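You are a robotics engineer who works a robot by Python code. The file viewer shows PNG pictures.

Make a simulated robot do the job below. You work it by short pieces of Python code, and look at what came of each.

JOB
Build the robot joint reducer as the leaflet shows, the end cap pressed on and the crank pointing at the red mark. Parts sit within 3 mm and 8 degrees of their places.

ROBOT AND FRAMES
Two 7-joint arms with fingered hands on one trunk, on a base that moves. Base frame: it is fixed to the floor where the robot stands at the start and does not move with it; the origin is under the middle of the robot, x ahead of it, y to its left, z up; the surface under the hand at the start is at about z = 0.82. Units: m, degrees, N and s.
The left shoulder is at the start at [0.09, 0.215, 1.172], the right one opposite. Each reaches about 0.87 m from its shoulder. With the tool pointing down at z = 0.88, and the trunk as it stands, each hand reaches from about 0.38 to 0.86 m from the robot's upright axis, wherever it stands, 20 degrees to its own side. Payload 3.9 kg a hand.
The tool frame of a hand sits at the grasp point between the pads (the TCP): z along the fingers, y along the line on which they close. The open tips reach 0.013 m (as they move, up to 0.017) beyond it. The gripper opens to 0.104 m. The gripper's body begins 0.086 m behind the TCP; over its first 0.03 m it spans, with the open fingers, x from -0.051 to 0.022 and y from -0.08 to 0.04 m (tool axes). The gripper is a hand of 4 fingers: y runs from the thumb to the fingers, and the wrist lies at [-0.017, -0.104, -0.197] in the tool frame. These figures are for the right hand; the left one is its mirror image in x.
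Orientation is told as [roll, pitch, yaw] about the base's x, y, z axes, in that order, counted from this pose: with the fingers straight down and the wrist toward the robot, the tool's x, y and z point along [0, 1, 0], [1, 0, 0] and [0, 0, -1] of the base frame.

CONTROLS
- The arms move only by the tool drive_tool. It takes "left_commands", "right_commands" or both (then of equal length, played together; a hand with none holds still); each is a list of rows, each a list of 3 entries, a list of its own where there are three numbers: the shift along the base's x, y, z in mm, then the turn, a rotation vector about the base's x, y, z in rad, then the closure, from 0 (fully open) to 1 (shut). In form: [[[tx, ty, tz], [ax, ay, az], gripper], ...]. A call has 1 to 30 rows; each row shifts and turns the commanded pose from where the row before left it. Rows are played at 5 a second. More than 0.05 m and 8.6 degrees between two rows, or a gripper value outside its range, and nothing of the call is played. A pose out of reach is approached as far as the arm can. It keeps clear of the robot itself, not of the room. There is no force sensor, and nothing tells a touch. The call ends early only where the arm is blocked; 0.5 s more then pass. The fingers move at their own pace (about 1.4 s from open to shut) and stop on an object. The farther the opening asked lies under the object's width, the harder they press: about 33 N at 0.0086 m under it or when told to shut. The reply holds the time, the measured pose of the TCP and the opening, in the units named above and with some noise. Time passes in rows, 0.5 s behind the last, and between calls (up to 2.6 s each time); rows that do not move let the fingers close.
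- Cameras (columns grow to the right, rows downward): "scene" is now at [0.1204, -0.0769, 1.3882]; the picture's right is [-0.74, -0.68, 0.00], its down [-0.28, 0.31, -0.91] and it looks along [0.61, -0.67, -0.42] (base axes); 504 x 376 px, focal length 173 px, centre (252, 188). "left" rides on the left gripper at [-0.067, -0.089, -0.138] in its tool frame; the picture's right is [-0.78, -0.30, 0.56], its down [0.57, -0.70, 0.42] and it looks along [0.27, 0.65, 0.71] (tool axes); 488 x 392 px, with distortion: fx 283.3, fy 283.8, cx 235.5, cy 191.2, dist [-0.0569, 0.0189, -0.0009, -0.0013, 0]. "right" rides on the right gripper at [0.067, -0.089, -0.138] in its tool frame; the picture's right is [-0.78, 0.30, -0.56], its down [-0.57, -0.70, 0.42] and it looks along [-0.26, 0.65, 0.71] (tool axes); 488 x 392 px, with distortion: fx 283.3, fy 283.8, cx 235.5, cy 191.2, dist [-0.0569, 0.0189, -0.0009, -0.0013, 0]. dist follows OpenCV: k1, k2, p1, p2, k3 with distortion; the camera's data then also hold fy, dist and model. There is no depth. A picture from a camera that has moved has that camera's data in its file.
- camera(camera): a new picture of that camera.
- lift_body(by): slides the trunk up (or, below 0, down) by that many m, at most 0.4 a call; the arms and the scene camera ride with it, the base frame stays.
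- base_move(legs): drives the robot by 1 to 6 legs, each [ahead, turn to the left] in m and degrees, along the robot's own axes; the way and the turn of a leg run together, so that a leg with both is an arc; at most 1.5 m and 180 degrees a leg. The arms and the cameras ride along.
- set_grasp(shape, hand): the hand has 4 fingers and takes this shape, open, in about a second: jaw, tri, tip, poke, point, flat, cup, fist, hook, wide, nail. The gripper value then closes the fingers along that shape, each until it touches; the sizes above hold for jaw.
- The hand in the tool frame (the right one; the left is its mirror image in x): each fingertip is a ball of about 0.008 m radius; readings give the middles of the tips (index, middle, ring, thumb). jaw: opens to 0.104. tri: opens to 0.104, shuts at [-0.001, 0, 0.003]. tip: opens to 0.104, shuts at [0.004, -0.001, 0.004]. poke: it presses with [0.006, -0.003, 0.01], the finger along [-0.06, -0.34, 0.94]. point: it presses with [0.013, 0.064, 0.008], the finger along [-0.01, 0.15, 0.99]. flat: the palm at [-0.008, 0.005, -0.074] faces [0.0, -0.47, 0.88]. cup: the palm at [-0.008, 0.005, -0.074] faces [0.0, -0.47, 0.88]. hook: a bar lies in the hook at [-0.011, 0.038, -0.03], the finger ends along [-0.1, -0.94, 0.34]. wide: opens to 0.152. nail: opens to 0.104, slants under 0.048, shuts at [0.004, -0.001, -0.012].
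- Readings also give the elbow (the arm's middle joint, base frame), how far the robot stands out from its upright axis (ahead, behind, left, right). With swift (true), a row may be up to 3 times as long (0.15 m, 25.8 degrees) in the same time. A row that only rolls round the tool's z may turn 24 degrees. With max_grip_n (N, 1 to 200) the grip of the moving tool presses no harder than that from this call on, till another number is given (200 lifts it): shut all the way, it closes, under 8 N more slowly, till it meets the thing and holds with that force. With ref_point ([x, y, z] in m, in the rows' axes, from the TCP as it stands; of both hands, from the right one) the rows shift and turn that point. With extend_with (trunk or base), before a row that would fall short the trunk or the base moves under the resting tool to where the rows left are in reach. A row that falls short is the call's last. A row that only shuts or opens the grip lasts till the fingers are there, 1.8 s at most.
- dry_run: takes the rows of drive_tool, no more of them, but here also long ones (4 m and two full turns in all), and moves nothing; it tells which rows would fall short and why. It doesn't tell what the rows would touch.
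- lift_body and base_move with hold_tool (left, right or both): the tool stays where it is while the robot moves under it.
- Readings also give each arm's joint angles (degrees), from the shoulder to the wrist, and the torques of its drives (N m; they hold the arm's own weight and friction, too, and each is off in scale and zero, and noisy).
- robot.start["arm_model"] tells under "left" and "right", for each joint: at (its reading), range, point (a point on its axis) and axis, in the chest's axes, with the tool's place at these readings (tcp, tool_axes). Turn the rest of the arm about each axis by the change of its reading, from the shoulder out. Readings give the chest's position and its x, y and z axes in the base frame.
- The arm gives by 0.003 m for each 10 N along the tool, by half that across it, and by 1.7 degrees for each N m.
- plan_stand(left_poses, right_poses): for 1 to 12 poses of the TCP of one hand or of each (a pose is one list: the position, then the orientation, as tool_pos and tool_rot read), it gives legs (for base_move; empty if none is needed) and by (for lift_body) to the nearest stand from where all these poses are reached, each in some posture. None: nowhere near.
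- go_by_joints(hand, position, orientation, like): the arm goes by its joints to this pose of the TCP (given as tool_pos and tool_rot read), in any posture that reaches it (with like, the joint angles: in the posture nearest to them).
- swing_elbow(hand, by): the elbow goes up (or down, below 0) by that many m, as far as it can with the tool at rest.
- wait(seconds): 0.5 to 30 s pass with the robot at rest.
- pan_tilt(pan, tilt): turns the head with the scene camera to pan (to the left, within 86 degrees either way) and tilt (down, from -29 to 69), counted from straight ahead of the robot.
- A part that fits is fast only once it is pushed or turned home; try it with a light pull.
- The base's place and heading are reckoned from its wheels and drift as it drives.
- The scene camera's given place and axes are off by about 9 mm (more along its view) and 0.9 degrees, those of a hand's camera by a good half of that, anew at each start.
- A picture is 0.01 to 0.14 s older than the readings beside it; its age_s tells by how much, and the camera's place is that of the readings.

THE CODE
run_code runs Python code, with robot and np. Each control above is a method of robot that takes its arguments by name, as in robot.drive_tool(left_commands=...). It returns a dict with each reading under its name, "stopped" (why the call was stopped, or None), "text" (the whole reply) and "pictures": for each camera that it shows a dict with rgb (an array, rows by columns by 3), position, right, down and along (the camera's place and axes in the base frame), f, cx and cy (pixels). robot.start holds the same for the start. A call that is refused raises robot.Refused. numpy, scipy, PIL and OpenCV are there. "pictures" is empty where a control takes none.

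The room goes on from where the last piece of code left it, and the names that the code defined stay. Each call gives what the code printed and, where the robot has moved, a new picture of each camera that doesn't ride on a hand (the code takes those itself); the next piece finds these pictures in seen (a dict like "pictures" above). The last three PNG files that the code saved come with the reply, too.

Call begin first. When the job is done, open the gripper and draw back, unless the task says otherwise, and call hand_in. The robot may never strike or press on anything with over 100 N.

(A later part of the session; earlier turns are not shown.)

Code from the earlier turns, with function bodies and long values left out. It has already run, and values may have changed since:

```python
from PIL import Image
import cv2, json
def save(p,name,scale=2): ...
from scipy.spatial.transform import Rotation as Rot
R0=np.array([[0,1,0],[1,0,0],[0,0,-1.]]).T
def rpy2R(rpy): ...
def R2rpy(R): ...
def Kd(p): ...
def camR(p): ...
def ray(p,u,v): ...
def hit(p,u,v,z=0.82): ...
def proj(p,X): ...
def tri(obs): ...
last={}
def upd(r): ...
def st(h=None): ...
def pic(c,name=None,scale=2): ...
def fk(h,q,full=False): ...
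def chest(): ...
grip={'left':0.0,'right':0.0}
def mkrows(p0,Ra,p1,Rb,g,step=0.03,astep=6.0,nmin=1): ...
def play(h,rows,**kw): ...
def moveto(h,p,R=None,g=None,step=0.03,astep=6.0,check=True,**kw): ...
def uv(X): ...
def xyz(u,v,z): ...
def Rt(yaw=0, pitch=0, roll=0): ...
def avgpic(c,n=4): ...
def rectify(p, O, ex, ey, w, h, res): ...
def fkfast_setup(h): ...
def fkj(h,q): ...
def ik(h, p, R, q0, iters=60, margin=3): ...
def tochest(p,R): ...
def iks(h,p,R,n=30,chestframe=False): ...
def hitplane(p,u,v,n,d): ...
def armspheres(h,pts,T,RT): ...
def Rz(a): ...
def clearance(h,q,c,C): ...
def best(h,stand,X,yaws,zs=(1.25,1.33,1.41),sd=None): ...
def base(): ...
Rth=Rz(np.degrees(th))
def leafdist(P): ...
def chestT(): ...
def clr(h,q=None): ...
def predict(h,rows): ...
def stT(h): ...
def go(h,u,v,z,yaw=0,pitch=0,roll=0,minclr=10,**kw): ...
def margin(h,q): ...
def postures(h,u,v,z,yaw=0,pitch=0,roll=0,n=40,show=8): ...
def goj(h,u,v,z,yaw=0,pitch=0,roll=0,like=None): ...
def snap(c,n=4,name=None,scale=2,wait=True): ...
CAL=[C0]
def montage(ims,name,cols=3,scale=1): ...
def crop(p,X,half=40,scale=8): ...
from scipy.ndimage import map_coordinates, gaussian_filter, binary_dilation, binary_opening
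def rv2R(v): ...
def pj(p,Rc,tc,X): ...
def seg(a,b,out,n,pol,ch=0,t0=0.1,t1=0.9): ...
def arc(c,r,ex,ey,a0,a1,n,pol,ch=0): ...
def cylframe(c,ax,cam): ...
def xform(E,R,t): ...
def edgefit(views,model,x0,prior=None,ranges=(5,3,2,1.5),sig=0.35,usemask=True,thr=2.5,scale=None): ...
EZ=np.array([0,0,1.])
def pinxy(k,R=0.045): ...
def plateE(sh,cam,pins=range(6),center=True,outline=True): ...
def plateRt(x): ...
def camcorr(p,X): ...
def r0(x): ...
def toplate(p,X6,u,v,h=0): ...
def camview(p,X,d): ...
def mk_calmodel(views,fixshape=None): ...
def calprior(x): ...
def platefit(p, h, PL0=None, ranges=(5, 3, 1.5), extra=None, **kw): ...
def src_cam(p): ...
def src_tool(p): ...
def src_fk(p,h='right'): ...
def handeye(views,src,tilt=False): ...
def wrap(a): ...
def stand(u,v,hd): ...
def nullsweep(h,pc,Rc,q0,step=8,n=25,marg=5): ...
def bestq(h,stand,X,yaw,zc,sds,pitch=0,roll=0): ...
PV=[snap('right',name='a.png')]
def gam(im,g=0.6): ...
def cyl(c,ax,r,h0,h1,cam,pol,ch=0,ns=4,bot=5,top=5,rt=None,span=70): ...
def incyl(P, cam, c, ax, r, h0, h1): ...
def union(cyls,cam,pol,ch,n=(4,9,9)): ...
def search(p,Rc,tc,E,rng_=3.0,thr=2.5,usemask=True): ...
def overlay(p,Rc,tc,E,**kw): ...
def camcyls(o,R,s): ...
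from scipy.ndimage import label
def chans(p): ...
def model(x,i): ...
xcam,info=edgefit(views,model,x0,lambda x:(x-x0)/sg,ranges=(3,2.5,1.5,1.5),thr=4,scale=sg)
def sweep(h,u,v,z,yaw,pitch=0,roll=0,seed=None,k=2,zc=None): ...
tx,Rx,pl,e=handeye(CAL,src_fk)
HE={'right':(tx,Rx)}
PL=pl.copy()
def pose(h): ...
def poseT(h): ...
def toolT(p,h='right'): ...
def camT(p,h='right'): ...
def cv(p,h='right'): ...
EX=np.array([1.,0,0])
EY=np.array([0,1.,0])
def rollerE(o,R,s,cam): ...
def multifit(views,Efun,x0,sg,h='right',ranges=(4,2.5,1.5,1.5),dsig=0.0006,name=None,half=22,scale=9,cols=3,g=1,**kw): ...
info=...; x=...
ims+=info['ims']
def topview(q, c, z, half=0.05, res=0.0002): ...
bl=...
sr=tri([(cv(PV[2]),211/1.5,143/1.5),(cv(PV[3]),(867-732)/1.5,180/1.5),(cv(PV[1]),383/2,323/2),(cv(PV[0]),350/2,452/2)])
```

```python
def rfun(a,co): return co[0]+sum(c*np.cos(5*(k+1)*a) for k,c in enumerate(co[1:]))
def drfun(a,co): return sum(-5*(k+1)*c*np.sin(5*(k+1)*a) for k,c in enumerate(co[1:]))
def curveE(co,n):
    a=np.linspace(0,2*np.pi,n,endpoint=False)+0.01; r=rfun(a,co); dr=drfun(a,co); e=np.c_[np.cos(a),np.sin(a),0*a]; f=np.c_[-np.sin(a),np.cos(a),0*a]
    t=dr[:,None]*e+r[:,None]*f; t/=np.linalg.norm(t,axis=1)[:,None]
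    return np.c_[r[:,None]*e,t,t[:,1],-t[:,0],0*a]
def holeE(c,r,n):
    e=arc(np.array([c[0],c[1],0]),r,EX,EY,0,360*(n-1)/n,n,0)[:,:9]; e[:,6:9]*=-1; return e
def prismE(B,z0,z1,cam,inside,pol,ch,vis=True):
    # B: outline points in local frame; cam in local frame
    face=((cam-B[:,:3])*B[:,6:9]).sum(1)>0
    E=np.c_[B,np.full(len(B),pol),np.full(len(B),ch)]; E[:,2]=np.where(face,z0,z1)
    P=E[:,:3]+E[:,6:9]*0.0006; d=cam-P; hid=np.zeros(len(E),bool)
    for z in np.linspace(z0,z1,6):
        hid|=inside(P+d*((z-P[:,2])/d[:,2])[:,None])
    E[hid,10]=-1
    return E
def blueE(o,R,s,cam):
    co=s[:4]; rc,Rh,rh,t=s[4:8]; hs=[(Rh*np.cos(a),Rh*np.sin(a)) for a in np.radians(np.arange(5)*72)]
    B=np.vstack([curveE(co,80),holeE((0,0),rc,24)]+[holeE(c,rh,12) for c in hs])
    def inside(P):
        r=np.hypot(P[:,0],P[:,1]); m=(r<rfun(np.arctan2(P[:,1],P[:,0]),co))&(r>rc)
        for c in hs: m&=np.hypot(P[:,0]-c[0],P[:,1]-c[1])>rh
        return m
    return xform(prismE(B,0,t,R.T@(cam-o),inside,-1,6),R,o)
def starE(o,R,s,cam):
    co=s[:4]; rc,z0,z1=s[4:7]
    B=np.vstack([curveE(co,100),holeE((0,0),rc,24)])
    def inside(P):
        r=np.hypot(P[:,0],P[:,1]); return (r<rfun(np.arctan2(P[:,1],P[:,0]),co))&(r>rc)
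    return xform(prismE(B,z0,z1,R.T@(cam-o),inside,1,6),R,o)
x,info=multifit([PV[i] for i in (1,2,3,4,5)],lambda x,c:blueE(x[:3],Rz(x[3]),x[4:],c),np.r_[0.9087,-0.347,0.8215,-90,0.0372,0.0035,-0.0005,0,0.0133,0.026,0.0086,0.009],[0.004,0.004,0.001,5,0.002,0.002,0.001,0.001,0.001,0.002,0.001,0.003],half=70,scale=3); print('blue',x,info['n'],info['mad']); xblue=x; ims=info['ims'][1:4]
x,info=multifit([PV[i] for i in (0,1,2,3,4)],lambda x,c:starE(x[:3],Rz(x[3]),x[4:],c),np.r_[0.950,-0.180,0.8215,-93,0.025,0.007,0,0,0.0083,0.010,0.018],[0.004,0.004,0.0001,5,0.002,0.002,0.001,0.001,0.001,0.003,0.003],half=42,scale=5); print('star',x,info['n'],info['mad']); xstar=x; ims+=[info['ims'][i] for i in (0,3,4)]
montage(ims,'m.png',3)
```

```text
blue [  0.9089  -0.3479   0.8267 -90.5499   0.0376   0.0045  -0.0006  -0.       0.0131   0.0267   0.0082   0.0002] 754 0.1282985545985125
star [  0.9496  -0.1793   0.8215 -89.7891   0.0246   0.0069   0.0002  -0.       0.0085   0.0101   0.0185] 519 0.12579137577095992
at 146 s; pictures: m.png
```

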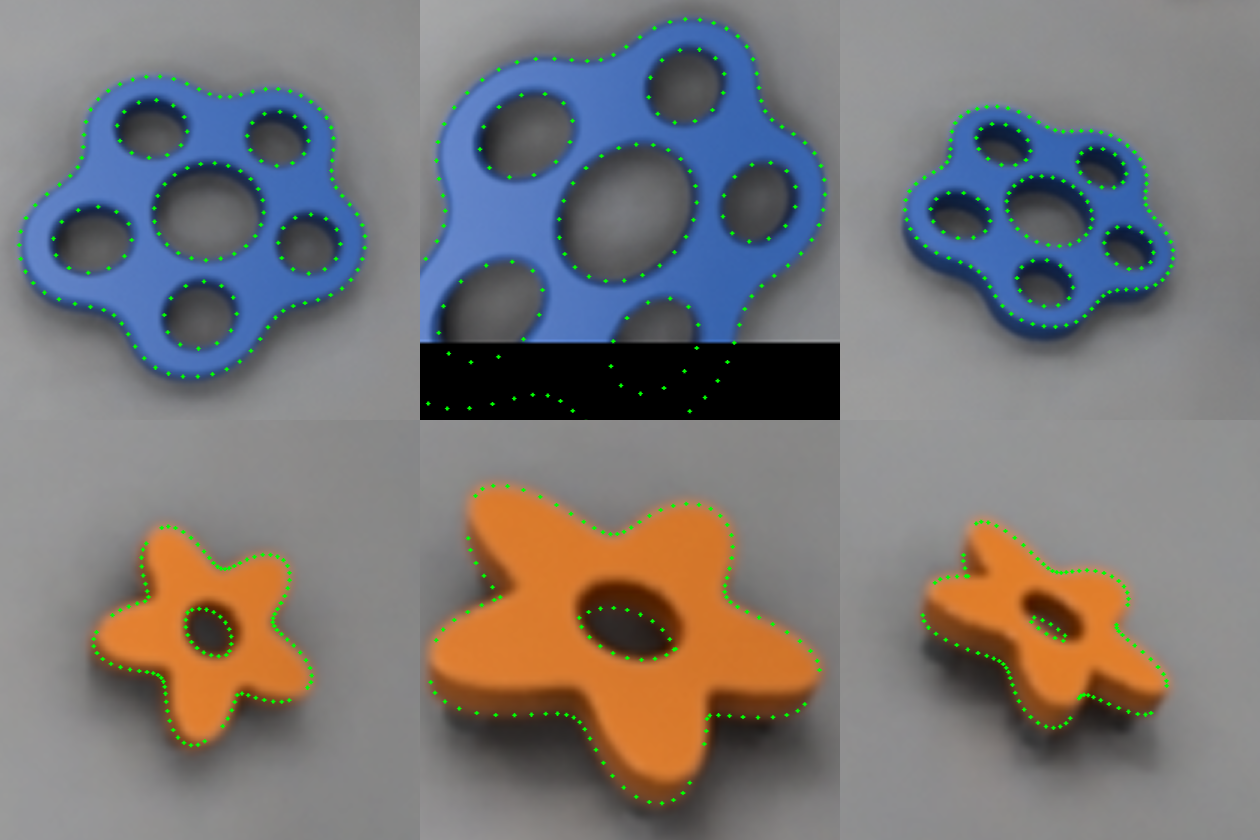

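```python
def prismE(B,z0,z1,cam,inside,top,bot):
    T=np.c_[B,np.tile(top,(len(B),1))]; T[:,2]=z1
    E=np.c_[B,np.tile(bot,(len(B),1))]; E[:,2]=z0
    dd=cam-E[:,:3]; fc=(dd*B[:,6:9]).sum(1)/np.linalg.norm(dd,axis=1)
    hid=fc*(z1-z0)<0.0018
    P=E[:,:3]+E[:,6:9]*0.0008; d=cam-P
    for z in np.linspace(z0,z1,6): hid|=inside(P+d*((z-P[:,2])/d[:,2])[:,None])
    E[hid,10]=-1
    return np.vstack([T,E])
def blueE(o,R,s,cam):
    co=s[:4]; rc,Rh,rh,t=s[4:8]; hs=[(Rh*np.cos(a),Rh*np.sin(a)) for a in np.radians(np.arange(5)*72)]
    B=np.vstack([curveE(co,80),holeE((0,0),rc,24)]+[holeE(c,rh,12) for c in hs])
    def inside(P):
        r=np.hypot(P[:,0],P[:,1]); m=(r<rfun(np.arctan2(P[:,1],P[:,0]),co))&(r>rc)
        for c in hs: m&=np.hypot(P[:,0]-c[0],P[:,1]-c[1])>rh
        return m
    return xform(prismE(B,0,t,R.T@(cam-o),inside,(-1,6),(-1,4)),R,o)
def starE(o,R,s,cam):
    co=s[:4]; rc,z0,z1=s[4:7]
    B=np.vstack([curveE(co,100),holeE((0,0),rc,24)])
    def inside(P):
        r=np.hypot(P[:,0],P[:,1]); return (r<rfun(np.arctan2(P[:,1],P[:,0]),co))&(r>rc)
    return xform(prismE(B,z0,z1,R.T@(cam-o),inside,(1,6),(1,3)),R,o)
x,info=multifit([PV[i] for i in (1,2,3,4,5)],lambda x,c:blueE(x[:3],Rz(x[3]),x[4:],c),np.r_[0.908,-0.349,0.821,-90.5,0.0372,0.0045,-0.0006,0,0.0133,0.0265,0.0086,0.008],[0.004,0.004,0.001,5,0.002,0.002,0.001,0.001,0.001,0.002,0.001,0.002],half=70,scale=3,ranges=(3,2,1.5,1.5)); print('blue',x,info['n'],info['mad']); xblue=x; ims=[info['ims'][i] for i in (1,3,4)]
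x,info=multifit([PV[i] for i in (0,1,2,3,4)],lambda x,c:starE(x[:3],Rz(x[3]),x[4:],c),np.r_[xstar[:4],0.025,0.007,0,0,0.0083,0.010,0.018],[0.004,0.004,0.0001,5,0.002,0.002,0.001,0.001,0.001,0.003,0.003],half=42,scale=5,ranges=(3,2,1.5,1.5)); print('star',x,info['n'],info['mad']); xstar=x; ims+=[info['ims'][i] for i in (0,3,4)]
def crankE(o,R,s,cam,knob=True):
    L,ra,rb,t,rk,hk,rh,fl=s; c=R.T@(cam-o); z=np.array([0,0,t]); al=np.degrees(np.arccos((ra-rb)/L)); E=[]
    E.append(arc(z,ra,EX,EY,al,360-al,20,1))
    for sgn in (1,-1):
        n=np.array([np.cos(np.radians(al)),sgn*np.sin(np.radians(al)),0]); E.append(seg(z+ra*n,z+L*EX+rb*n,n,14,1,0,0.03,0.9))
    a=np.degrees(np.arccos(-fl/rh)); E.append(arc(z,rh,EX,EY,-a+12,a-12,16,-1)); w=np.sqrt(rh*rh-fl*fl)
    E.append(seg(z+[-fl,w,0],z+[-fl,-w,0],-EX,5,-1,0,0.2,0.8))
    E=np.vstack(E); E[incyl(E[:,:3],c,L*EX,EZ,rk+0.0015,t,hk),10]=-1
    E=np.vstack([E,cyl(L*EX,EZ,rk,t,hk,c,1,1,6,7,9,span=80)])
    return xform(E,R,o)
x,info=multifit([PV[i] for i in (2,3,4)],lambda x,c:crankE(x[:3],Rz(x[3]),x[4:],c),np.r_[1.0135,-0.4045,0.8215,96,0.045,0.013,0.008,0.007,0.006,0.030,0.007,0.0053],[0.004,0.004,0.001,5,0.002,0.002,0.002,0.002,0.001,0.003,0.001,0.0005],half=52.5,scale=4); print('crank',x,info['n'],info['mad']); xcrank=x; ims+=info['ims']
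montage(ims,'m.png',3)
```

```text
blue [  0.9083  -0.3489   0.8206 -90.5507   0.0372   0.0044  -0.0006  -0.       0.0129   0.0264   0.0081   0.0093] 913 0.1321508381366301
star [  0.9496  -0.179    0.8215 -89.6775   0.0253   0.0069   0.0001  -0.0001   0.0079   0.0092   0.0175] 817 0.16601717474735853
crank [ 1.0132 -0.4043  0.8219 96.3458  0.0453  0.0139  0.0093  0.0072  0.0059  0.0327  0.007   0.0058] 204 0.12155522122988954
at 146 s; pictures: m.png
```

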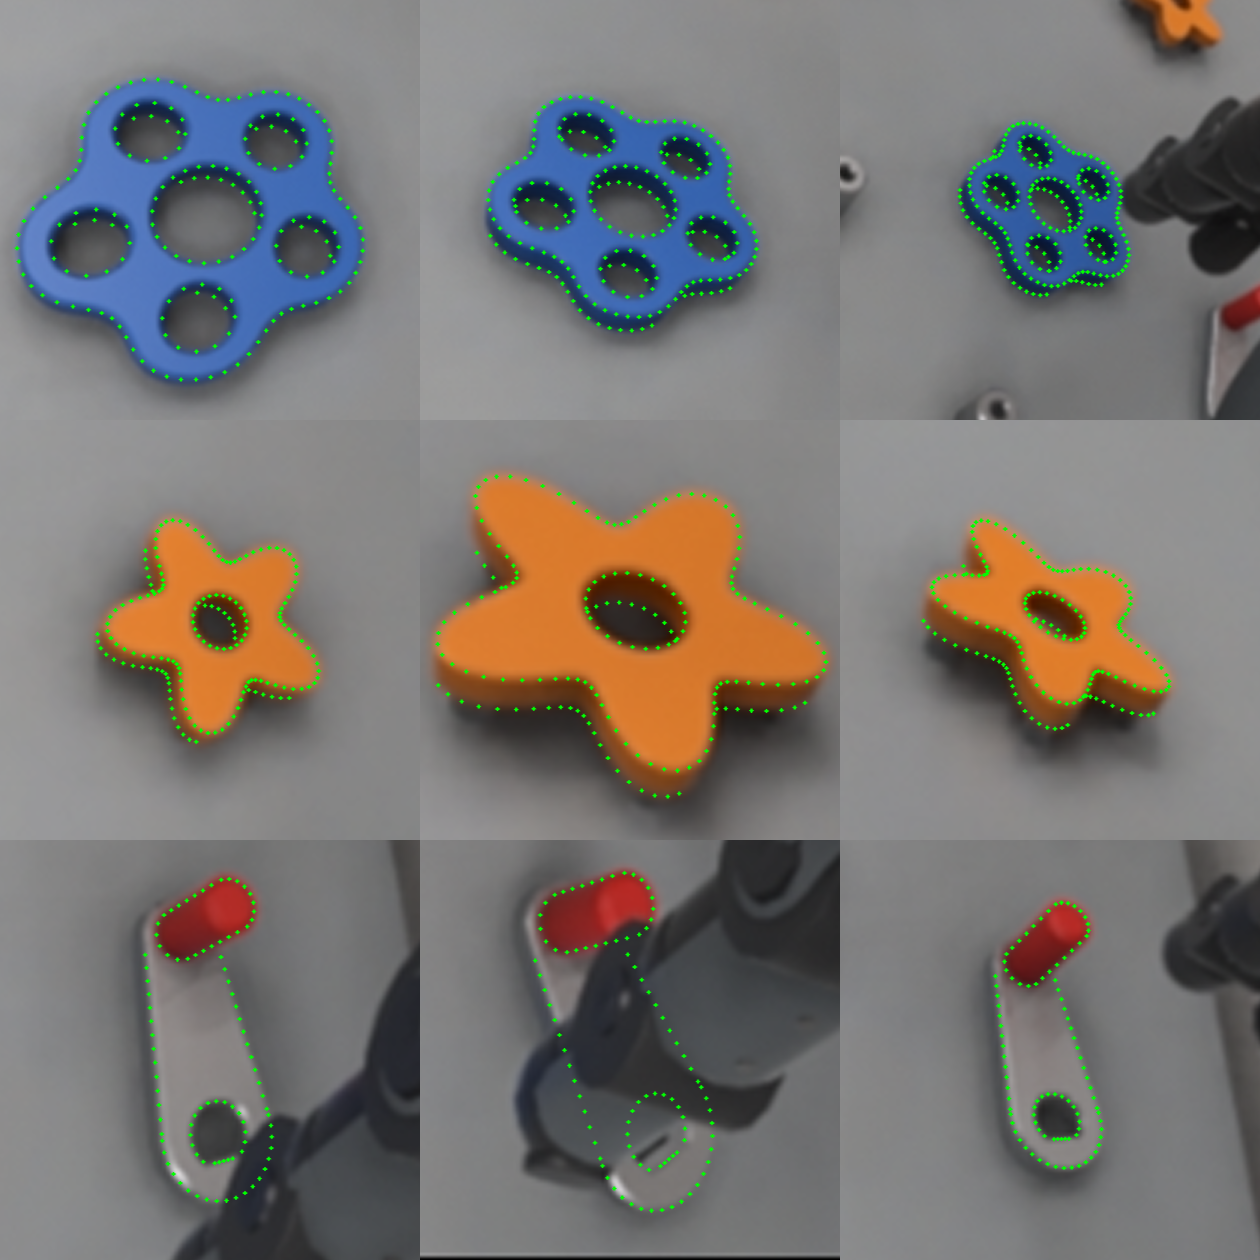

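```python
ZT=0.8215
S_ROL=np.array([0.008,0.0197,0.0032]); S_CAM=xcam[4:11].copy(); S_BLUE=xblue[4:].copy(); S_STAR=xstar[4:].copy(); S_CRANK=xcrank[4:].copy(); S_CAP=np.array([0.0092,0.0127])
def rollerE(o,R,s,cam):
    r,h,rh=s; ax=R[:,2]; ex,ey=cylframe(o,ax,cam)
    return np.vstack([cyl(o,ax,r,0.0003,h-0.0005,cam,-1,0,ns=6,bot=11,top=0,span=80),arc(o+ax*h,r-0.0004,ex,ey,0,345,24,0),arc(o+ax*h,rh,ex,ey,0,330,12,-1)])
def partE(kind,o,R,cam):
    if kind=='roller': return rollerE(o,R,S_ROL,cam)
    if kind=='cam': return union(camcyls(o,R,S_CAM),cam,1,6,n=(5,13,11))
    if kind=='cap': return cyl(o,R[:,2],S_CAP[0],0,S_CAP[1],cam,-1,0,4,11,11,rt=S_CAP[0]-0.0005,span=80)
    if kind=='blue': return blueE(o,R,S_BLUE,cam)
    if kind=='star': return starE(o,R,S_STAR,cam)
    if kind=='crank': return crankE(o,R,S_CRANK,cam)
POS=dict(r1=[0.8694,-0.0962,0],r2=[0.7505,-0.2035,0],r3=[0.822,-0.391,0],r4=[0.900,-0.4538,0],r5=[0.903,-0.5112,0],r6=[0.8385,-0.520,0],cap=[0.7432,-0.429,0],cam=[1.0281,-0.2779,77],blue=[0.9083,-0.3489,-90.5],star=[0.9496,-0.179,-89.7],crank=[1.0132,-0.4043,96.3])
kindof=lambda n:'roller' if n[0]=='r' else n
VIEW=dict(roller=(30,7),cam=(35,6),cap=(30,7),blue=(84,2.5),star=(70,3),crank=(70,3))
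def locate(n,p,ranges=(6,4,2.5,1.5),update=True):
    k=kindof(n); hf,sc=VIEW[k]
    x,info=multifit([p],lambda x,c:partE(k,np.r_[x[:2],ZT],Rz(x[2]),c),POS[n],[0.005,0.005,8],ranges=ranges,half=hf,scale=sc,usemask=(k!='cap'),g=0.8)
    T,RT=toolT(p); o=RT.T@(np.r_[x[:2],ZT]-T)
    print(n,'at',x,'moved',((x-POS[n])*[1000,1000,1]).round(1),'n',info['n'],'mad',round(info['mad'],2),'in tool',(o*1000).round(1))
    if update: POS[n]=x.copy()
    return info['ims'][0],o
def setgrip(g,h='right',n=None):
    kw={} if n is None else dict(max_grip_n=n)
    grip[h]=g; play(h,[[[0,0,0],[0,0,0],float(g)]],**kw)
def gopart(n,z,yaw,off=(-0.001,0.001),**kw):
    o=rpy2R([0,0,yaw])@np.array([off[0],off[1],0]); return go('right',POS[n][0]-o[0],POS[n][1]-o[1],z,yaw,**kw)
setgrip(0.62)
gopart('r1',0.96,70); gopart('r1',ZT+0.06,70)
p=snap('right',name='r.png'); im,o=locate('r1',p); montage([im],'m.png',1)
```

```text
right uvz [ 0.8667 -0.0934  0.9592] rpyT [-0.   0.2 70.3] w 0.0396 q [8.2, 65.4, -43.9, 113.7, 46.8, -34.9, 7.8] clr [ 89. 228. 289.] chestz 1.411
right uvz [ 0.8686 -0.0972  0.8806] rpyT [ 0.2 -0.1 69.8] w 0.0396 q [8.5, 56.8, -48.8, 100.3, 44.7, -27.6, 2.6] clr [ 53. 225. 210.] chestz 1.411
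r1 at [ 0.8673 -0.0971  0.    ] moved [-2.1 -0.9  0. ] n 7 mad 0.1 in tool [ 1.  -0.3 59.5]
at 154 s; pictures: scene, r.png, m.png
```

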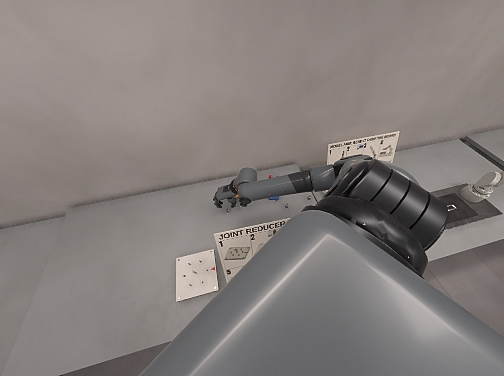

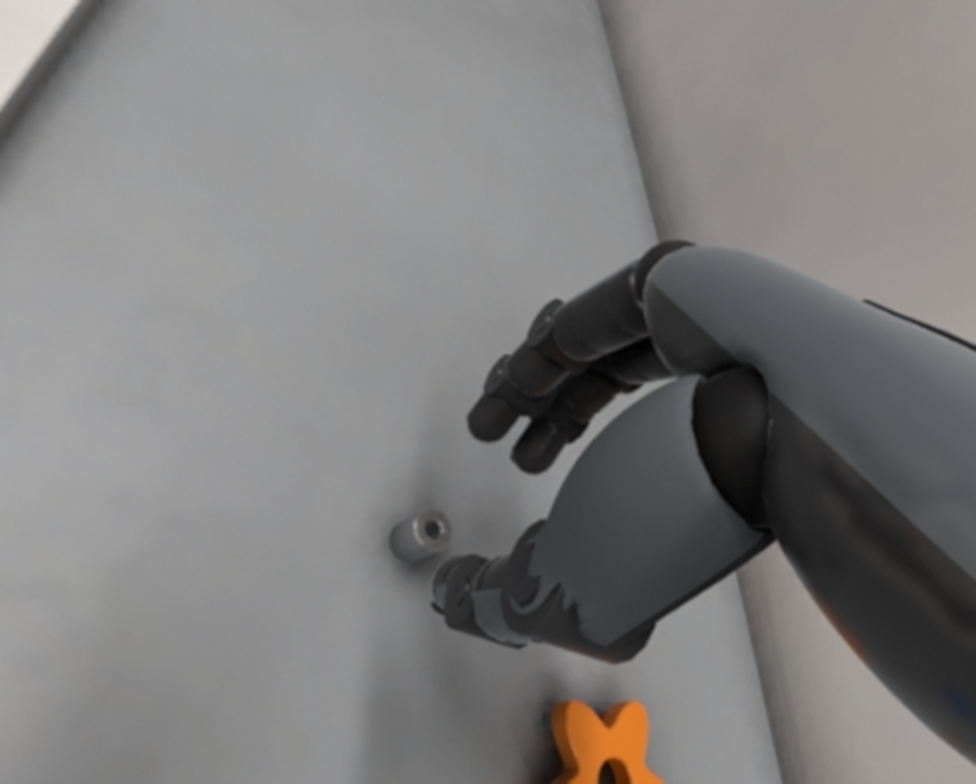

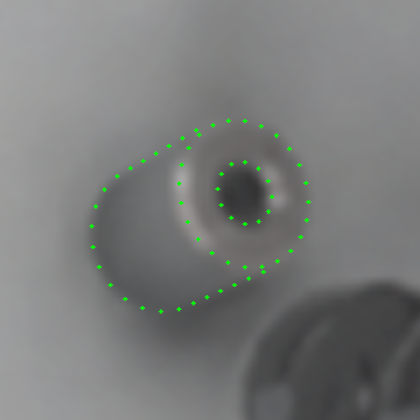

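```python
go('right',0.80,-0.02,1.0,60)
MASKS={}
def recmask(shape,g):
    setgrip(g); p=snap('right'); f=gaussian_filter(p['rgb'].astype(float).mean(2),0.7); f*=150/np.percentile(f,75)
    m=binary_opening(f<100,iterations=2); L,n=label(m); m=L==L[300,420]
    from scipy.ndimage import binary_fill_holes
    MASKS[(shape,last['right_gripper_width'],g)]=binary_dilation(m,iterations=2)
    im=p['rgb'].copy(); im[binary_dilation(m,iterations=3)&~binary_dilation(m,iterations=2)]=(255,0,0); return im
ims=[recmask('tri',g) for g in (0.62,0.76,0.87,0.92)]
montage(ims,'m.png',2); print(MASKS.keys())
setgrip(0.62)
```

```text
right uvz [ 0.8009 -0.0202  1.0022] rpyT [-0.3 -0.4 60.2] w 0.0396 q [3.3, 49.2, -41.3, 123.9, 20.1, -55.2, 28.5] clr [ 31. 148. 317.] chestz 1.4112
dict_keys([('tri', 0.0396, 0.62), ('tri', 0.025, 0.76), ('tri', 0.0142, 0.87), ('tri', 0.0087, 0.92)])
at 163 s; pictures: scene, m.png
```

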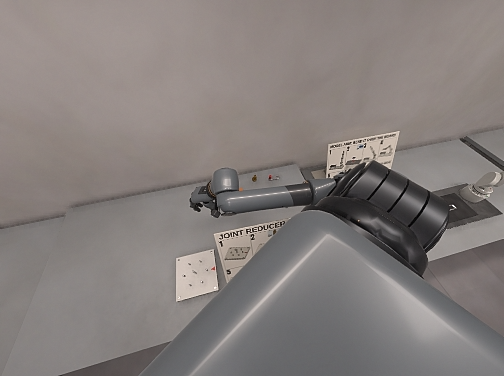

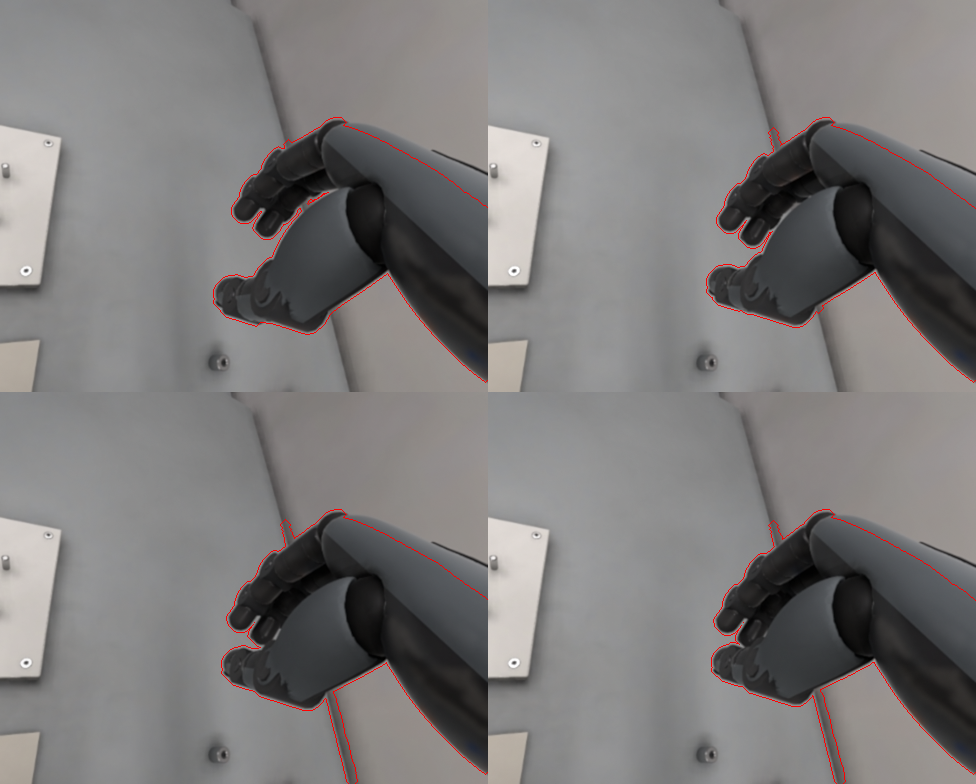

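```python
def stT(h):
    p,R=poseT(h); print(h,'uvz',p,'rpyT',R2rpy(R).round(1),'w',last[h+'_gripper_width'],'q',np.round(last[h+'_joint angles']).astype(int).tolist(),'el',uv(np.array(last[h+'_elbow'])).round(2),'clr',clr(h),'cz',round(last['chest position'][2],3))
_snap=snap
def snap(c,n=4,name=None,scale=2,wait=True):
    p=_snap(c,n,name,scale,wait); p['cam']=c
    if c=='right':
        ks=[k for k in MASKS if k[0]==last['right_shape'] and abs(k[1]-last['right_gripper_width'])<0.007]
        if ks:
            k=min(ks,key=lambda k:abs(k[1]-last['right_gripper_width'])); chans(p); p['mask']=MASKS[k]
    return p
upd(robot.swing_elbow(hand='right',by=0.12)); stT('right')
POS['r1']=[0.8685,-0.0965,0]
gopart('r1',ZT+0.08,70)
p=snap('right'); im,o=locate('r1',p)
gopart('r1',ZT+0.035,70)
p=snap('right'); im2,o=locate('r1',p)
gopart('r1',ZT+0.016,70,step=0.008)
p=snap('right',name='r.png'); im3,o=locate('r1',p)
montage([im,im2,im3],'m.png',3)
```

```text
right uvz [ 0.8005 -0.0207  1.001 ] rpyT [-0.2 -0.2 60.2] w 0.0387 q [35, 71, -79, 124, 13, -40, 64] el [ 0.75 -0.44  1.33] clr [ 31. 183. 330.] cz 1.414
right uvz [ 0.8668 -0.0959  0.9008] rpyT [-0.2  0.3 69.8] w 0.0387 q [33, 70, -84, 100, 17, -12, 49] el [ 0.74 -0.44  1.32] clr [102. 252. 231.] cz 1.413
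r1 at [ 0.8678 -0.0965  0.    ] moved [-0.7 -0.   0. ] n 44 mad 0.19 in tool [-1.3  0.  79.8]
right uvz [ 0.8663 -0.0983  0.8555] rpyT [ 0.  -0.1 69.9] w 0.0387 q [28, 63, -81, 91, 14, -8, 48] el [ 0.73 -0.43  1.28] clr [ 92. 251. 185.] cz 1.413
r1 at [ 0.8676 -0.0975  0.    ] moved [-0.2 -1.   0. ] n 45 mad 0.41 in tool [-0.6  1.7 33.6]
right uvz [ 0.8668 -0.0962  0.8375] rpyT [ 0.  -0.  70.3] w 0.0387 q [27, 60, -81, 87, 14, -7, 47] el [ 0.73 -0.43  1.27] clr [ 85. 243. 167.] cz 1.413
r1 at [ 0.8685 -0.0976  0.    ] moved [ 0.8 -0.1  0. ] n 41 mad 0.37 in tool [-0.7 -1.2 16.4]
at 169 s; pictures: scene, r.png, m.png
```

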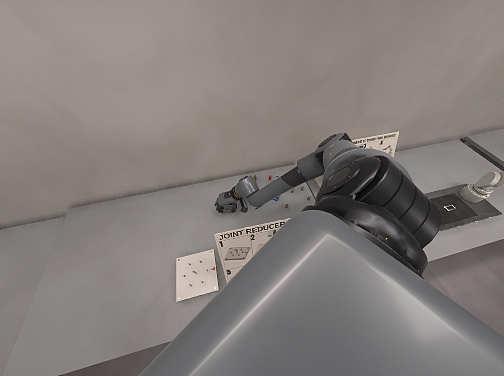

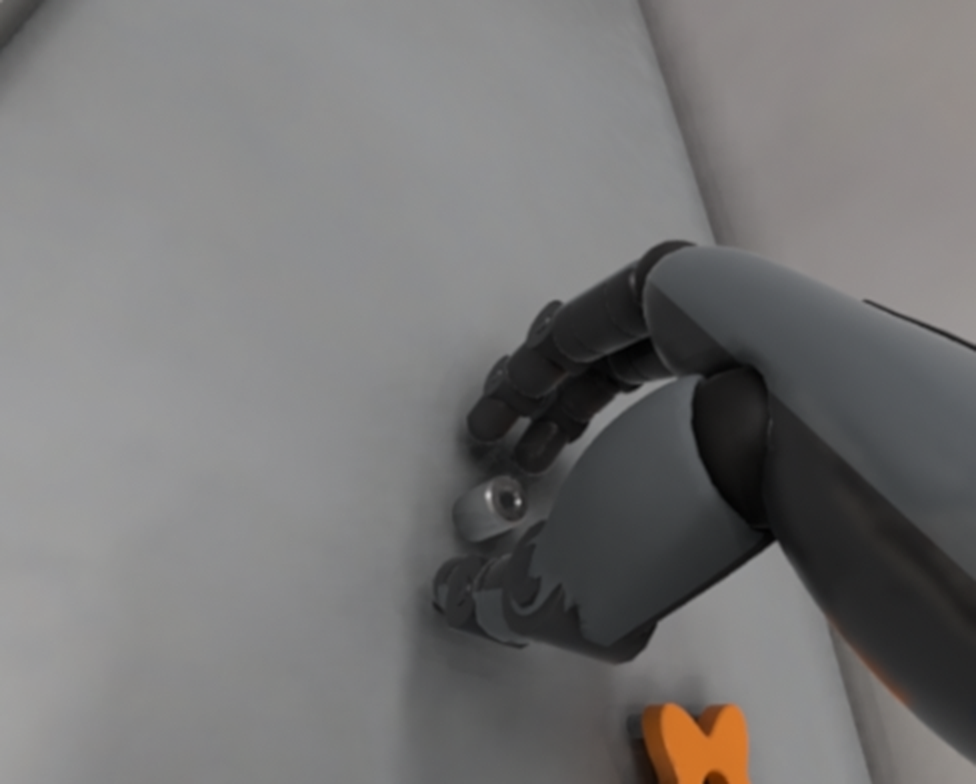

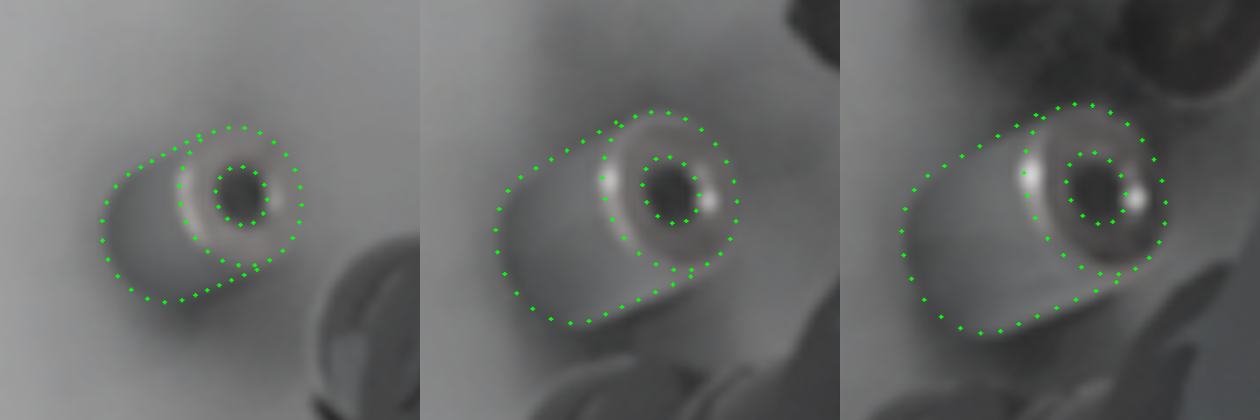

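```python
CMD={}
def sync(h): CMD[h]=pose(h)
def moveto(h,p,R=None,g=None,step=0.03,astep=6.0,check=True,**kw):
    if h not in CMD: sync(h)
    p0,Ra=CMD[h]
    if R is None: R=Ra
    R=np.array(R,float)
    if R.shape==(3,): R=rpy2R(R)
    if g is None: g=grip[h]
    rows=mkrows(p0,Ra,p,R,g,step,astep)
    if check and len(rows)<=30:
        t=robot.dry_run(**{h+'_commands':rows})['text']
        if 'would fall short' in t: print('NOT MOVED:',t[:400]); return None
    grip[h]=g; r=play(h,rows,**kw); CMD[h]=(np.array(p,float),R)
    pm,Rm=pose(h); d=np.linalg.norm(pm-p); da=np.degrees(np.linalg.norm(cv2.Rodrigues(Rm@R.T)[0]))
    if r['stopped'] or d>0.005 or da>2: print('OFF by',(pm-p)*1000,da); 
    if r['stopped']: sync(h)
    return r
def cmdT(h='right'): return Rth.T@CMD[h][0],Rth.T@CMD[h][1]
def nudge(d,h='right',rot=None,step=0.004,astep=3,quiet=False,about=None,**kw):
    # d: table frame, m; rot: rotation vector in table frame, degrees, about the point `about` (table frame)
    p,R=cmdT(h); Rd=np.eye(3) if rot is None else rv2R(np.radians(rot))
    if about is not None: p=about+Rd@(p-about)
    r=moveto(h,Rth@(p+np.array(d)),Rth@Rd@R,step=step,astep=astep,**kw)
    if not quiet: print('  cmd',cmdT(h)[0],'meas-cmd',((poseT(h)[0]-cmdT(h)[0])*1000).round(1))
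    return r
def tipoverlay(p,h='right',half=45,scale=8):
    Rc,tc=camT(p,h); T,RT=toolT(p,h); E=[]
    for t in p['tips'][[0,1,3]]:
        c=T+RT@t; d=(c-tc)/np.linalg.norm(c-tc); a=np.cross(d,EZ); a/=np.linalg.norm(a); E.append(arc(c,0.008,a,np.cross(d,a),0,345,24,0))
    return gam(overlay(p,Rc,tc,np.vstack(E),half=half,scale=scale),0.6)
sync('right')
nudge(-rpy2R([0,0,70])@np.array([0,0.0015,0])+[0,0,-0.001])
setgrip(0.76)
p=snap('right'); im,o=locate('r1',p,ranges=(3,2,1.5)); print(p['tips']*1000)
montage([tipoverlay(p),im],'m.png',2)
```

```text
cmd [ 0.8676 -0.0977  0.8369] meas-cmd [-0.7 -0.4 -0.5]
r1 at [ 0.868  -0.0977  0.    ] moved [-0.4 -0.1  0. ] n 23 mad 0.3 in tool [-0.9  0.7 14.9]
[[  8.4  19.2   4.4]
 [-11.   19.6   4.3]
 [-30.1  -6.8 -53.6]
 [  0.  -20.9   3.7]]
at 172 s; pictures: scene, m.png
```

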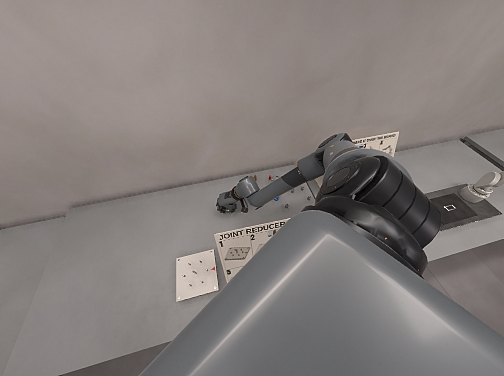

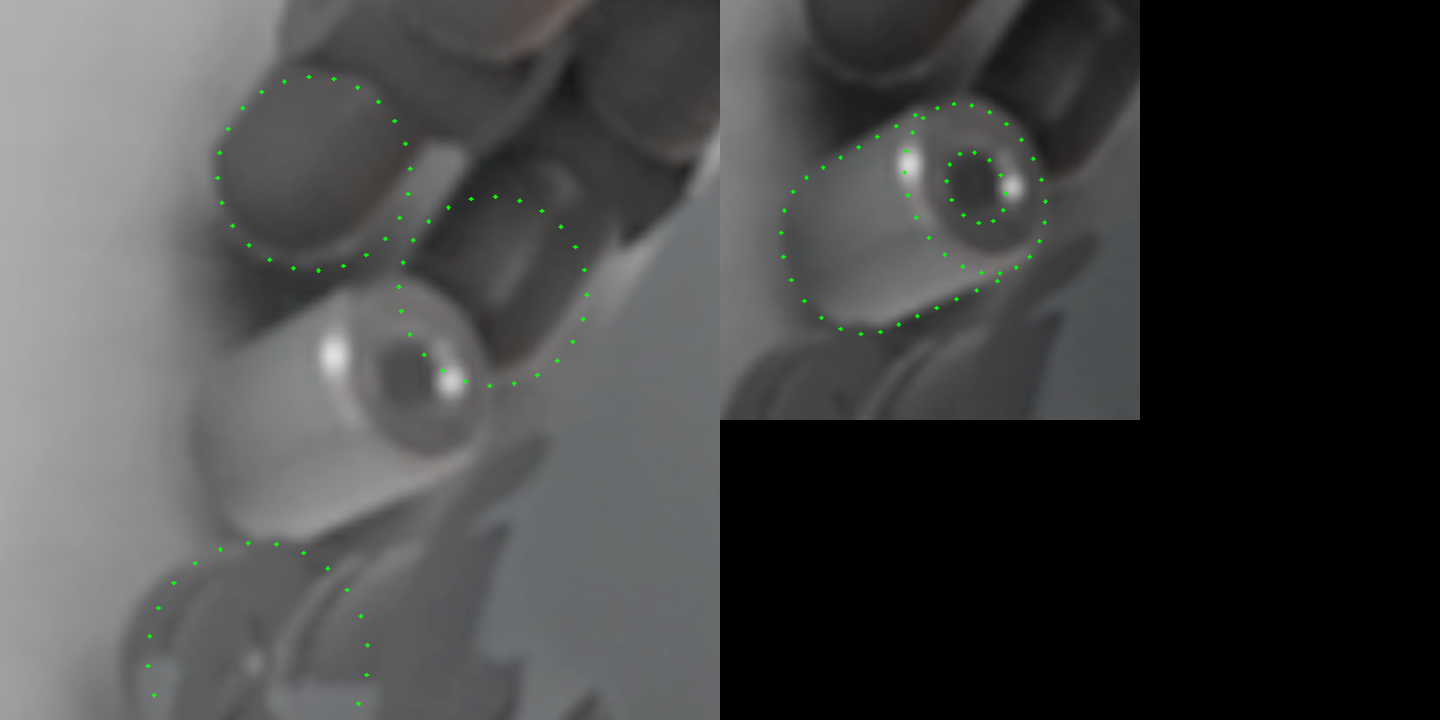

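```python
def inhand(kind,p,o0,R0_=None,sg=(0.002,0.002,0.0003,3,3,3),ranges=(4,2.5,1.5),h='right',**kw):
    # o0: part origin in tool frame, R0_: part axes in tool frame
    T,RT=toolT(p,h); R0_=R0.T if R0_ is None else R0_; hf,sc=VIEW[kind]
    x,info=multifit([p],lambda x,c:partE(kind,T+RT@x[:3],RT@rv2R(np.radians(x[3:]))@R0_,c),np.r_[o0,0,0,0],sg,ranges=ranges,half=hf,scale=sc,g=0.7,**kw)
    print(' in hand',(x[:3]*1000).round(1),'rot',x[3:].round(1),'sd',(info['sd']*[1000,1000,1000,1,1,1]).round(1),'n',info['n'],'mad',round(info['mad'],2))
    return x[:3],rv2R(np.radians(x[3:]))@R0_,info['ims'][0]
setgrip(1.0,n=7); upd(robot.wait(seconds=1.0))
p=snap('right'); print(last['right_gripper_width'],p['tips']*1000)
o1,R1,im1=inhand('roller',p,o)
nudge([0,0,0.03],step=0.008)
p2=snap('right'); print(last['right_gripper_width'],p2['tips']*1000)
o2,R2,im2=inhand('roller',p2,o)
montage([gam(crop(cv(p),toolT(p)[0],35,6)[0]),gam(crop(cv(p2),toolT(p2)[0],35,6)[0]),im1,im2],'m.png',2,1.4)
```

```text
0.0066 [[  7.9  11.5   3.5]
 [-10.9  11.9   3.6]
 [-30.1  -3.9 -63.9]
 [  0.4 -12.2   3.4]]
 in hand [ 0.6  1.5 14.9] rot [-2.4  1.5 -0. ] sd [0.3 0.4 0.3 1.5 1.2 3. ] n 7 mad 0.17
  cmd [ 0.8676 -0.0977  0.8669] meas-cmd [-0.6 -0.4  2. ]
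0.0066 [[  7.9  11.5   3.5]
 [-10.9  11.9   3.6]
 [-30.1  -3.9 -63.9]
 [  0.4 -12.2   3.4]]
 in hand [-0.8 -0.2 14.9] rot [ 0.2 -1.   0. ] sd [0.2 0.4 0.3 1.5 0.8 3. ] n 10 mad 0.06
at 177 s; pictures: scene, m.png
```

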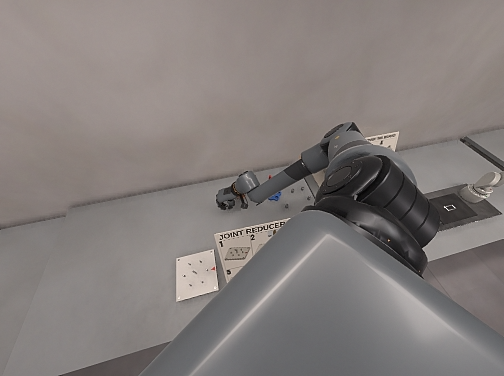

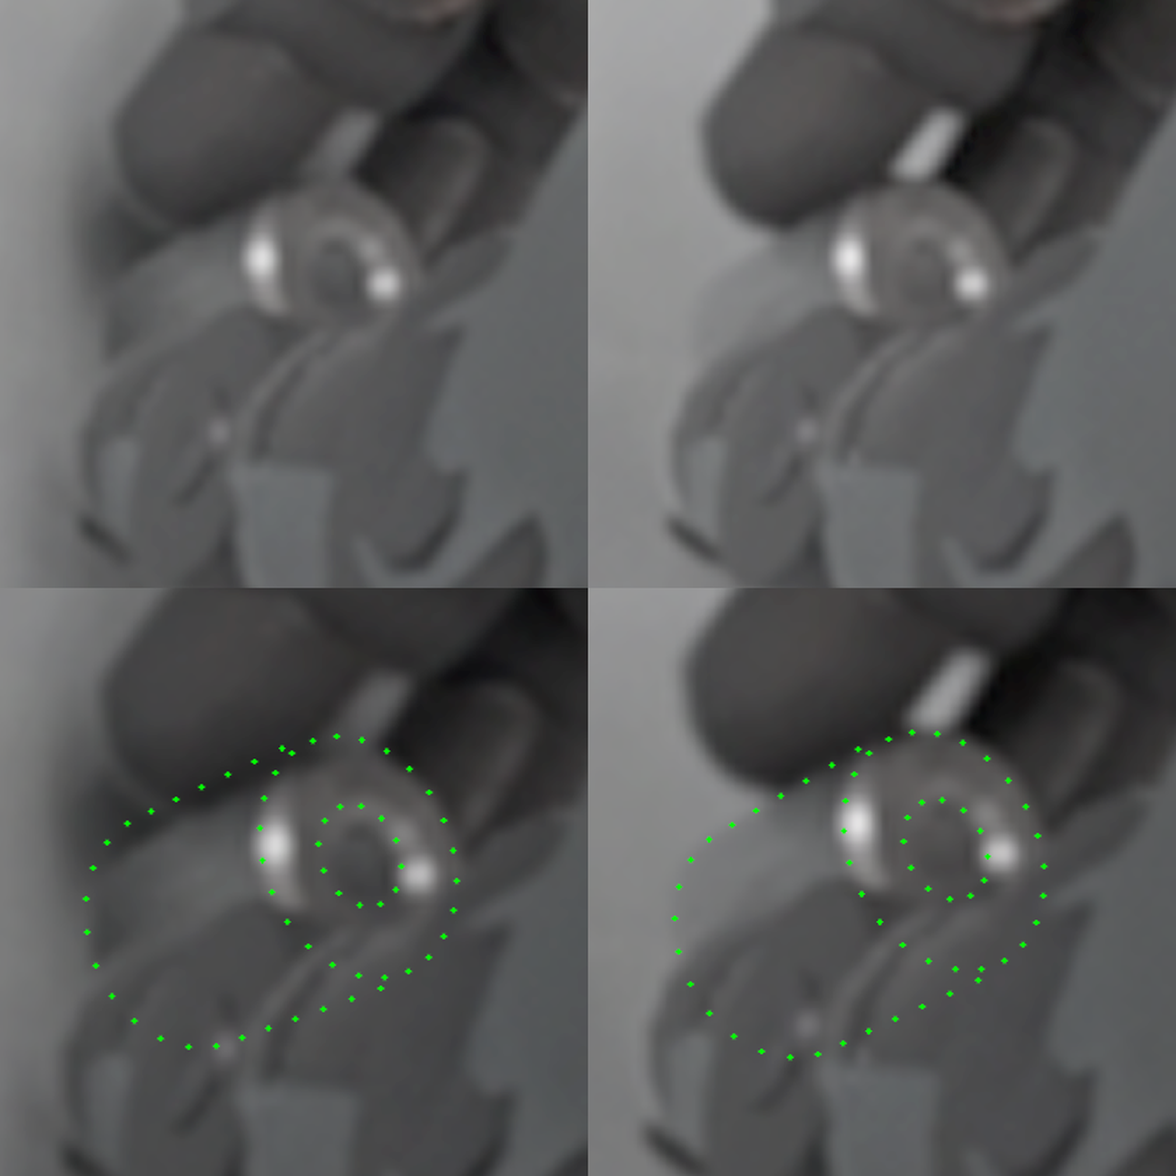

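```python
SLOT=dict(r1=(0.775,0.22),r2=(0.775,0.16),r3=(0.775,0.10),r4=(0.845,0.22),r5=(0.845,0.16),r6=(0.845,0.10),cam=(0.85,0.035),cap=(0.785,0.04),blue=(0.945,0.11),star=(0.945,0.0),crank=(0.90,-0.07))
c,C=chestT()
for n,s in SLOT.items():
    out=''
    for yaw in (20,45,70,90):
        bs=[bestq('right',base(),np.array([s[0],s[1],z]),yaw,1.38,[last['right_joint angles']]) for z in (0.835,0.91)]
        out+=f' {yaw}:'+','.join('--' if b is None else f'{b[0]*1000:.0f}' for b in bs)
    print(n,out)
```

```text
r1  20:82,139 45:76,123 70:95,130 90:86,133
r2  20:63,102 45:56,84 70:80,97 90:94,116
r3  20:31,57 45:34,41 70:65,61 90:94,68
r4  20:82,146 45:90,141 70:102,157 90:94,163
r5  20:84,122 45:93,119 70:120,144 90:125,154
r6  20:69,88 45:88,94 70:123,115 90:134,119
cam  20:63,58 45:90,82 70:120,87 90:137,107
cap  20:12,8 45:37,17 70:66,36 90:83,49
blue  20:88,88 45:93,93 70:104,104 90:101,101
star  20:88,88 45:93,93 70:104,104 90:101,101
crank  20:106,101 45:134,114 70:128,130 90:146,146
at 177 s; pictures: none, as the robot has not moved
```

```python
def predict(h,rows):
    p,R=pose(h); q=np.array(last[h+'_joint angles']); m=np.array([999,999,999.])
    for r in rows:
        p=p+np.array(r[0])/1000; R=Rot.from_rotvec(r[1]).as_matrix()@R
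        q2,_=ik(h,*tochest(p,R),q,margin=0)
        if q2 is None: return m,None
        q=q2; m=np.minimum(m,clr(h,q))
    return m,q
class Halt(Exception): pass
def go(h,u,v,z,yaw=0,pitch=0,roll=0,minclr=20,quiet=False,**kw):
    if h not in CMD: sync(h)
    p0,Ra=CMD[h]; rows=mkrows(p0,Ra,xyz(u,v,z),Rt(yaw,pitch,roll),0)
    m,q=predict(h,rows)
    if m[0]<minclr: raise Halt(f'predicted clearance {m} {q}')
    r=moveto(h,xyz(u,v,z),Rt(yaw,pitch,roll),**kw)
    if r is None or r['stopped']: stT(h); raise Halt('move refused or stopped')
    if not quiet or clr(h)[0]<35: stT(h)
    return r
ZH=ZT+0.085
def release(gs=(0.76,0.62)):
    for g in gs: setgrip(g)
def place(n,yaw,zg,o,gs=(0.76,0.62),ang=None,up=0.07):
    s=SLOT[n]; off=rpy2R([0,0,yaw])@np.array([o[0],o[1],0])
    go('right',s[0]-off[0],s[1]-off[1],ZH,yaw,quiet=True)
    go('right',s[0]-off[0],s[1]-off[1],zg+0.008,yaw,step=0.015,quiet=True)
    go('right',s[0]-off[0],s[1]-off[1],zg,yaw,step=0.002); upd(robot.wait(seconds=0.5))
    release(gs); POS[n]=np.array([s[0],s[1],0 if ang is None else ang])
    nudge([0,0,0.03],step=0.008,quiet=True); nudge([0,0,up-0.03],step=0.02,quiet=True)
    p=snap('right'); im,_=locate(n,p); return p,im
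go('right',0.87,-0.097,ZH,70,quiet=True); go('right',0.87,0.08,ZH,75)
p,im=place('r1',75,0.8369,o2); montage([p['rgb'],im],'m.png',2)
```

```text
right uvz [0.8712 0.0796 0.9074] rpyT [-0.   0.4 74.9] w 0.0066 q [56, 45, -98, 84, 33, -16, 48] el [ 0.79 -0.3   1.31] clr [125. 217. 238.] cz 1.417
right uvz [0.7741 0.2203 0.8377] rpyT [ 0.1  0.2 74.9] w 0.0073 q [50, 11, -95, 52, 30, -20, 49] el [ 0.71 -0.17  1.23] clr [ 34. 116. 168.] cz 1.415
r1 at [0.7738 0.2193 0.    ] moved [-1.2 -0.7  0. ] n 44 mad 0.22 in tool [ 0.3  1.  86.4]
Traceback (most recent call last):
  File "code50", line 32, in <module>
    p,im=place('r1',75,0.8369,o2); montage([p['rgb'],im],'m.png',2)
                                   ~~~~~~~^^^^^^^^^^^^^^^^^^^^^^^^^
  File "code24", line 8, in montage
    for i,im in enumerate(ims): M[(i//cols)*h:(i//cols)*h+im.shape[0],(i%cols)*w:(i%cols)*w+im.shape[1]]=im
                                ~^^^^^^^^^^^^^^^^^^^^^^^^^^^^^^^^^^^^^^^^^^^^^^^^^^^^^^^^^^^^^^^^^^^^^^^
ValueError: could not broadcast input array from shape (420,420,3) into shape (392,420,3)
at 189 s; pictures: scene
```

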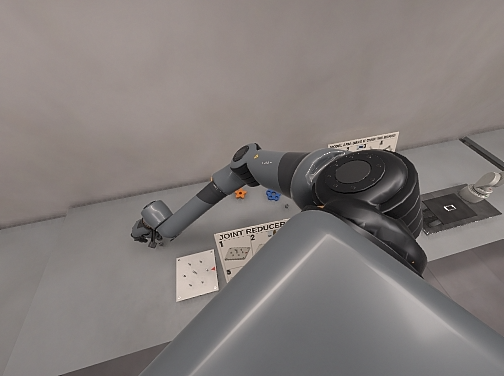

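```python
def montage(ims,name,cols=3,scale=1):
    h=max(i.shape[0] for i in ims); w=max(i.shape[1] for i in ims); cols=min(cols,len(ims)); rows=(len(ims)+cols-1)//cols; M=np.zeros((rows*h,cols*w,3),np.uint8)
    for i,im in enumerate(ims): M[(i//cols)*h:(i//cols)*h+im.shape[0],(i%cols)*w:(i%cols)*w+im.shape[1]]=im
    im=Image.fromarray(M)
    if scale!=1: im=im.resize((int(im.width*scale),int(im.height*scale)),Image.LANCZOS)
    im.save(name)
ims=[p['rgb'],im]
def elbowup(h='right',by=0.05):
    upd(robot.swing_elbow(hand=h,by=by)); stT(h)
elbowup()
go('right',0.87,0.08,ZH,75)
upd(robot.lift_body(by=-0.03,hold_tool='right')); sync('right'); stT('right')
GOFF=np.array([-0.001,0.0005])
def pick(n,yaw,hz,off=GOFF,force=7,pre=0.76,**kw):
    # hz: TCP height above the table at the grasp
    gopart(n,ZH,yaw,off,**kw)
    p=snap('right'); im1,o=locate(n,p)
    gopart(n,ZT+hz+0.025,yaw,off,quiet=True,step=0.015,**kw); gopart(n,ZT+hz,yaw,off,step=0.006,**kw)
    p=snap('right'); im2,o=locate(n,p,ranges=(3,2,1.5))
    e=o[:2]-off
    if np.linalg.norm(e)>0.004: montage([im1,im2],'m.png'); raise Halt('far off')
    if np.linalg.norm(e)>0.0007: nudge(rpy2R([0,0,yaw])@np.r_[e,0]*0.8,quiet=True)
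    setgrip(pre); setgrip(1.0,n=force); upd(robot.wait(seconds=0.8))
    nudge([0,0,0.02],step=0.007,quiet=True); nudge([0,0,ZH-ZT-hz-0.02],step=0.02,quiet=True)
    p=snap('right'); print('held width',last['right_gripper_width'])
    return [im1,im2,gam(crop(cv(p),toolT(p)[0],35,6)[0])],p
go('right',0.88,-0.10,ZH+0.02,78,quiet=True); go('right',0.86,-0.30,ZH+0.02,82)
i2,p=pick('r3',85,0.0152); montage(ims+i2,'m.png',3)
```

```text
right uvz [0.7741 0.2204 0.9076] rpyT [ 0.1  0.2 75. ] w 0.0386 q [69, 21, -113, 72, 25, -20, 77] el [ 0.76 -0.17  1.31] clr [101. 175. 237.] cz 1.414
right uvz [0.8666 0.0807 0.9087] rpyT [ 0.1  0.2 74.9] w 0.0386 q [63, 45, -111, 82, 15, -10, 74] el [ 0.8  -0.28  1.33] clr [121. 220. 239.] cz 1.416
right uvz [0.8671 0.0811 0.9067] rpyT [ 0.   0.2 74.8] w 0.0386 q [68, 48, -113, 87, 17, -11, 75] el [ 0.8  -0.28  1.33] clr [122. 229. 237.] cz 1.386
right uvz [ 0.859  -0.2988  0.9282] rpyT [-0.  -0.2 82. ] w 0.0386 q [27, 98, -91, 103, 10, 21, 43] el [ 0.69 -0.52  1.41] clr [ 99. 300. 257.] cz 1.386
right uvz [ 0.819  -0.3924  0.9069] rpyT [-0.1 -0.5 84.8] w 0.0386 q [15, 101, -90, 100, 20, 32, 24] el [ 0.67 -0.53  1.42] clr [ 74. 302. 236.] cz 1.386
r3 at [ 0.8192 -0.3924  0.    ] moved [-2.8 -1.4  0. ] n 50 mad 0.24 in tool [ 0.3 -1.2 85.5]
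right uvz [ 0.8178 -0.3937  0.8363] rpyT [-0.  -0.3 84.8] w 0.0386 q [13, 88, -90, 87, 23, 32, 21] el [ 0.68 -0.52  1.35] clr [ 79. 300. 165.] cz 1.386
r3 at [ 0.8189 -0.3929  0.    ] moved [-0.3 -0.4  0. ] n 32 mad 0.25 in tool [-0.7 -0.2 15. ]
held width 0.0082
at 209 s; pictures: scene, m.png
```

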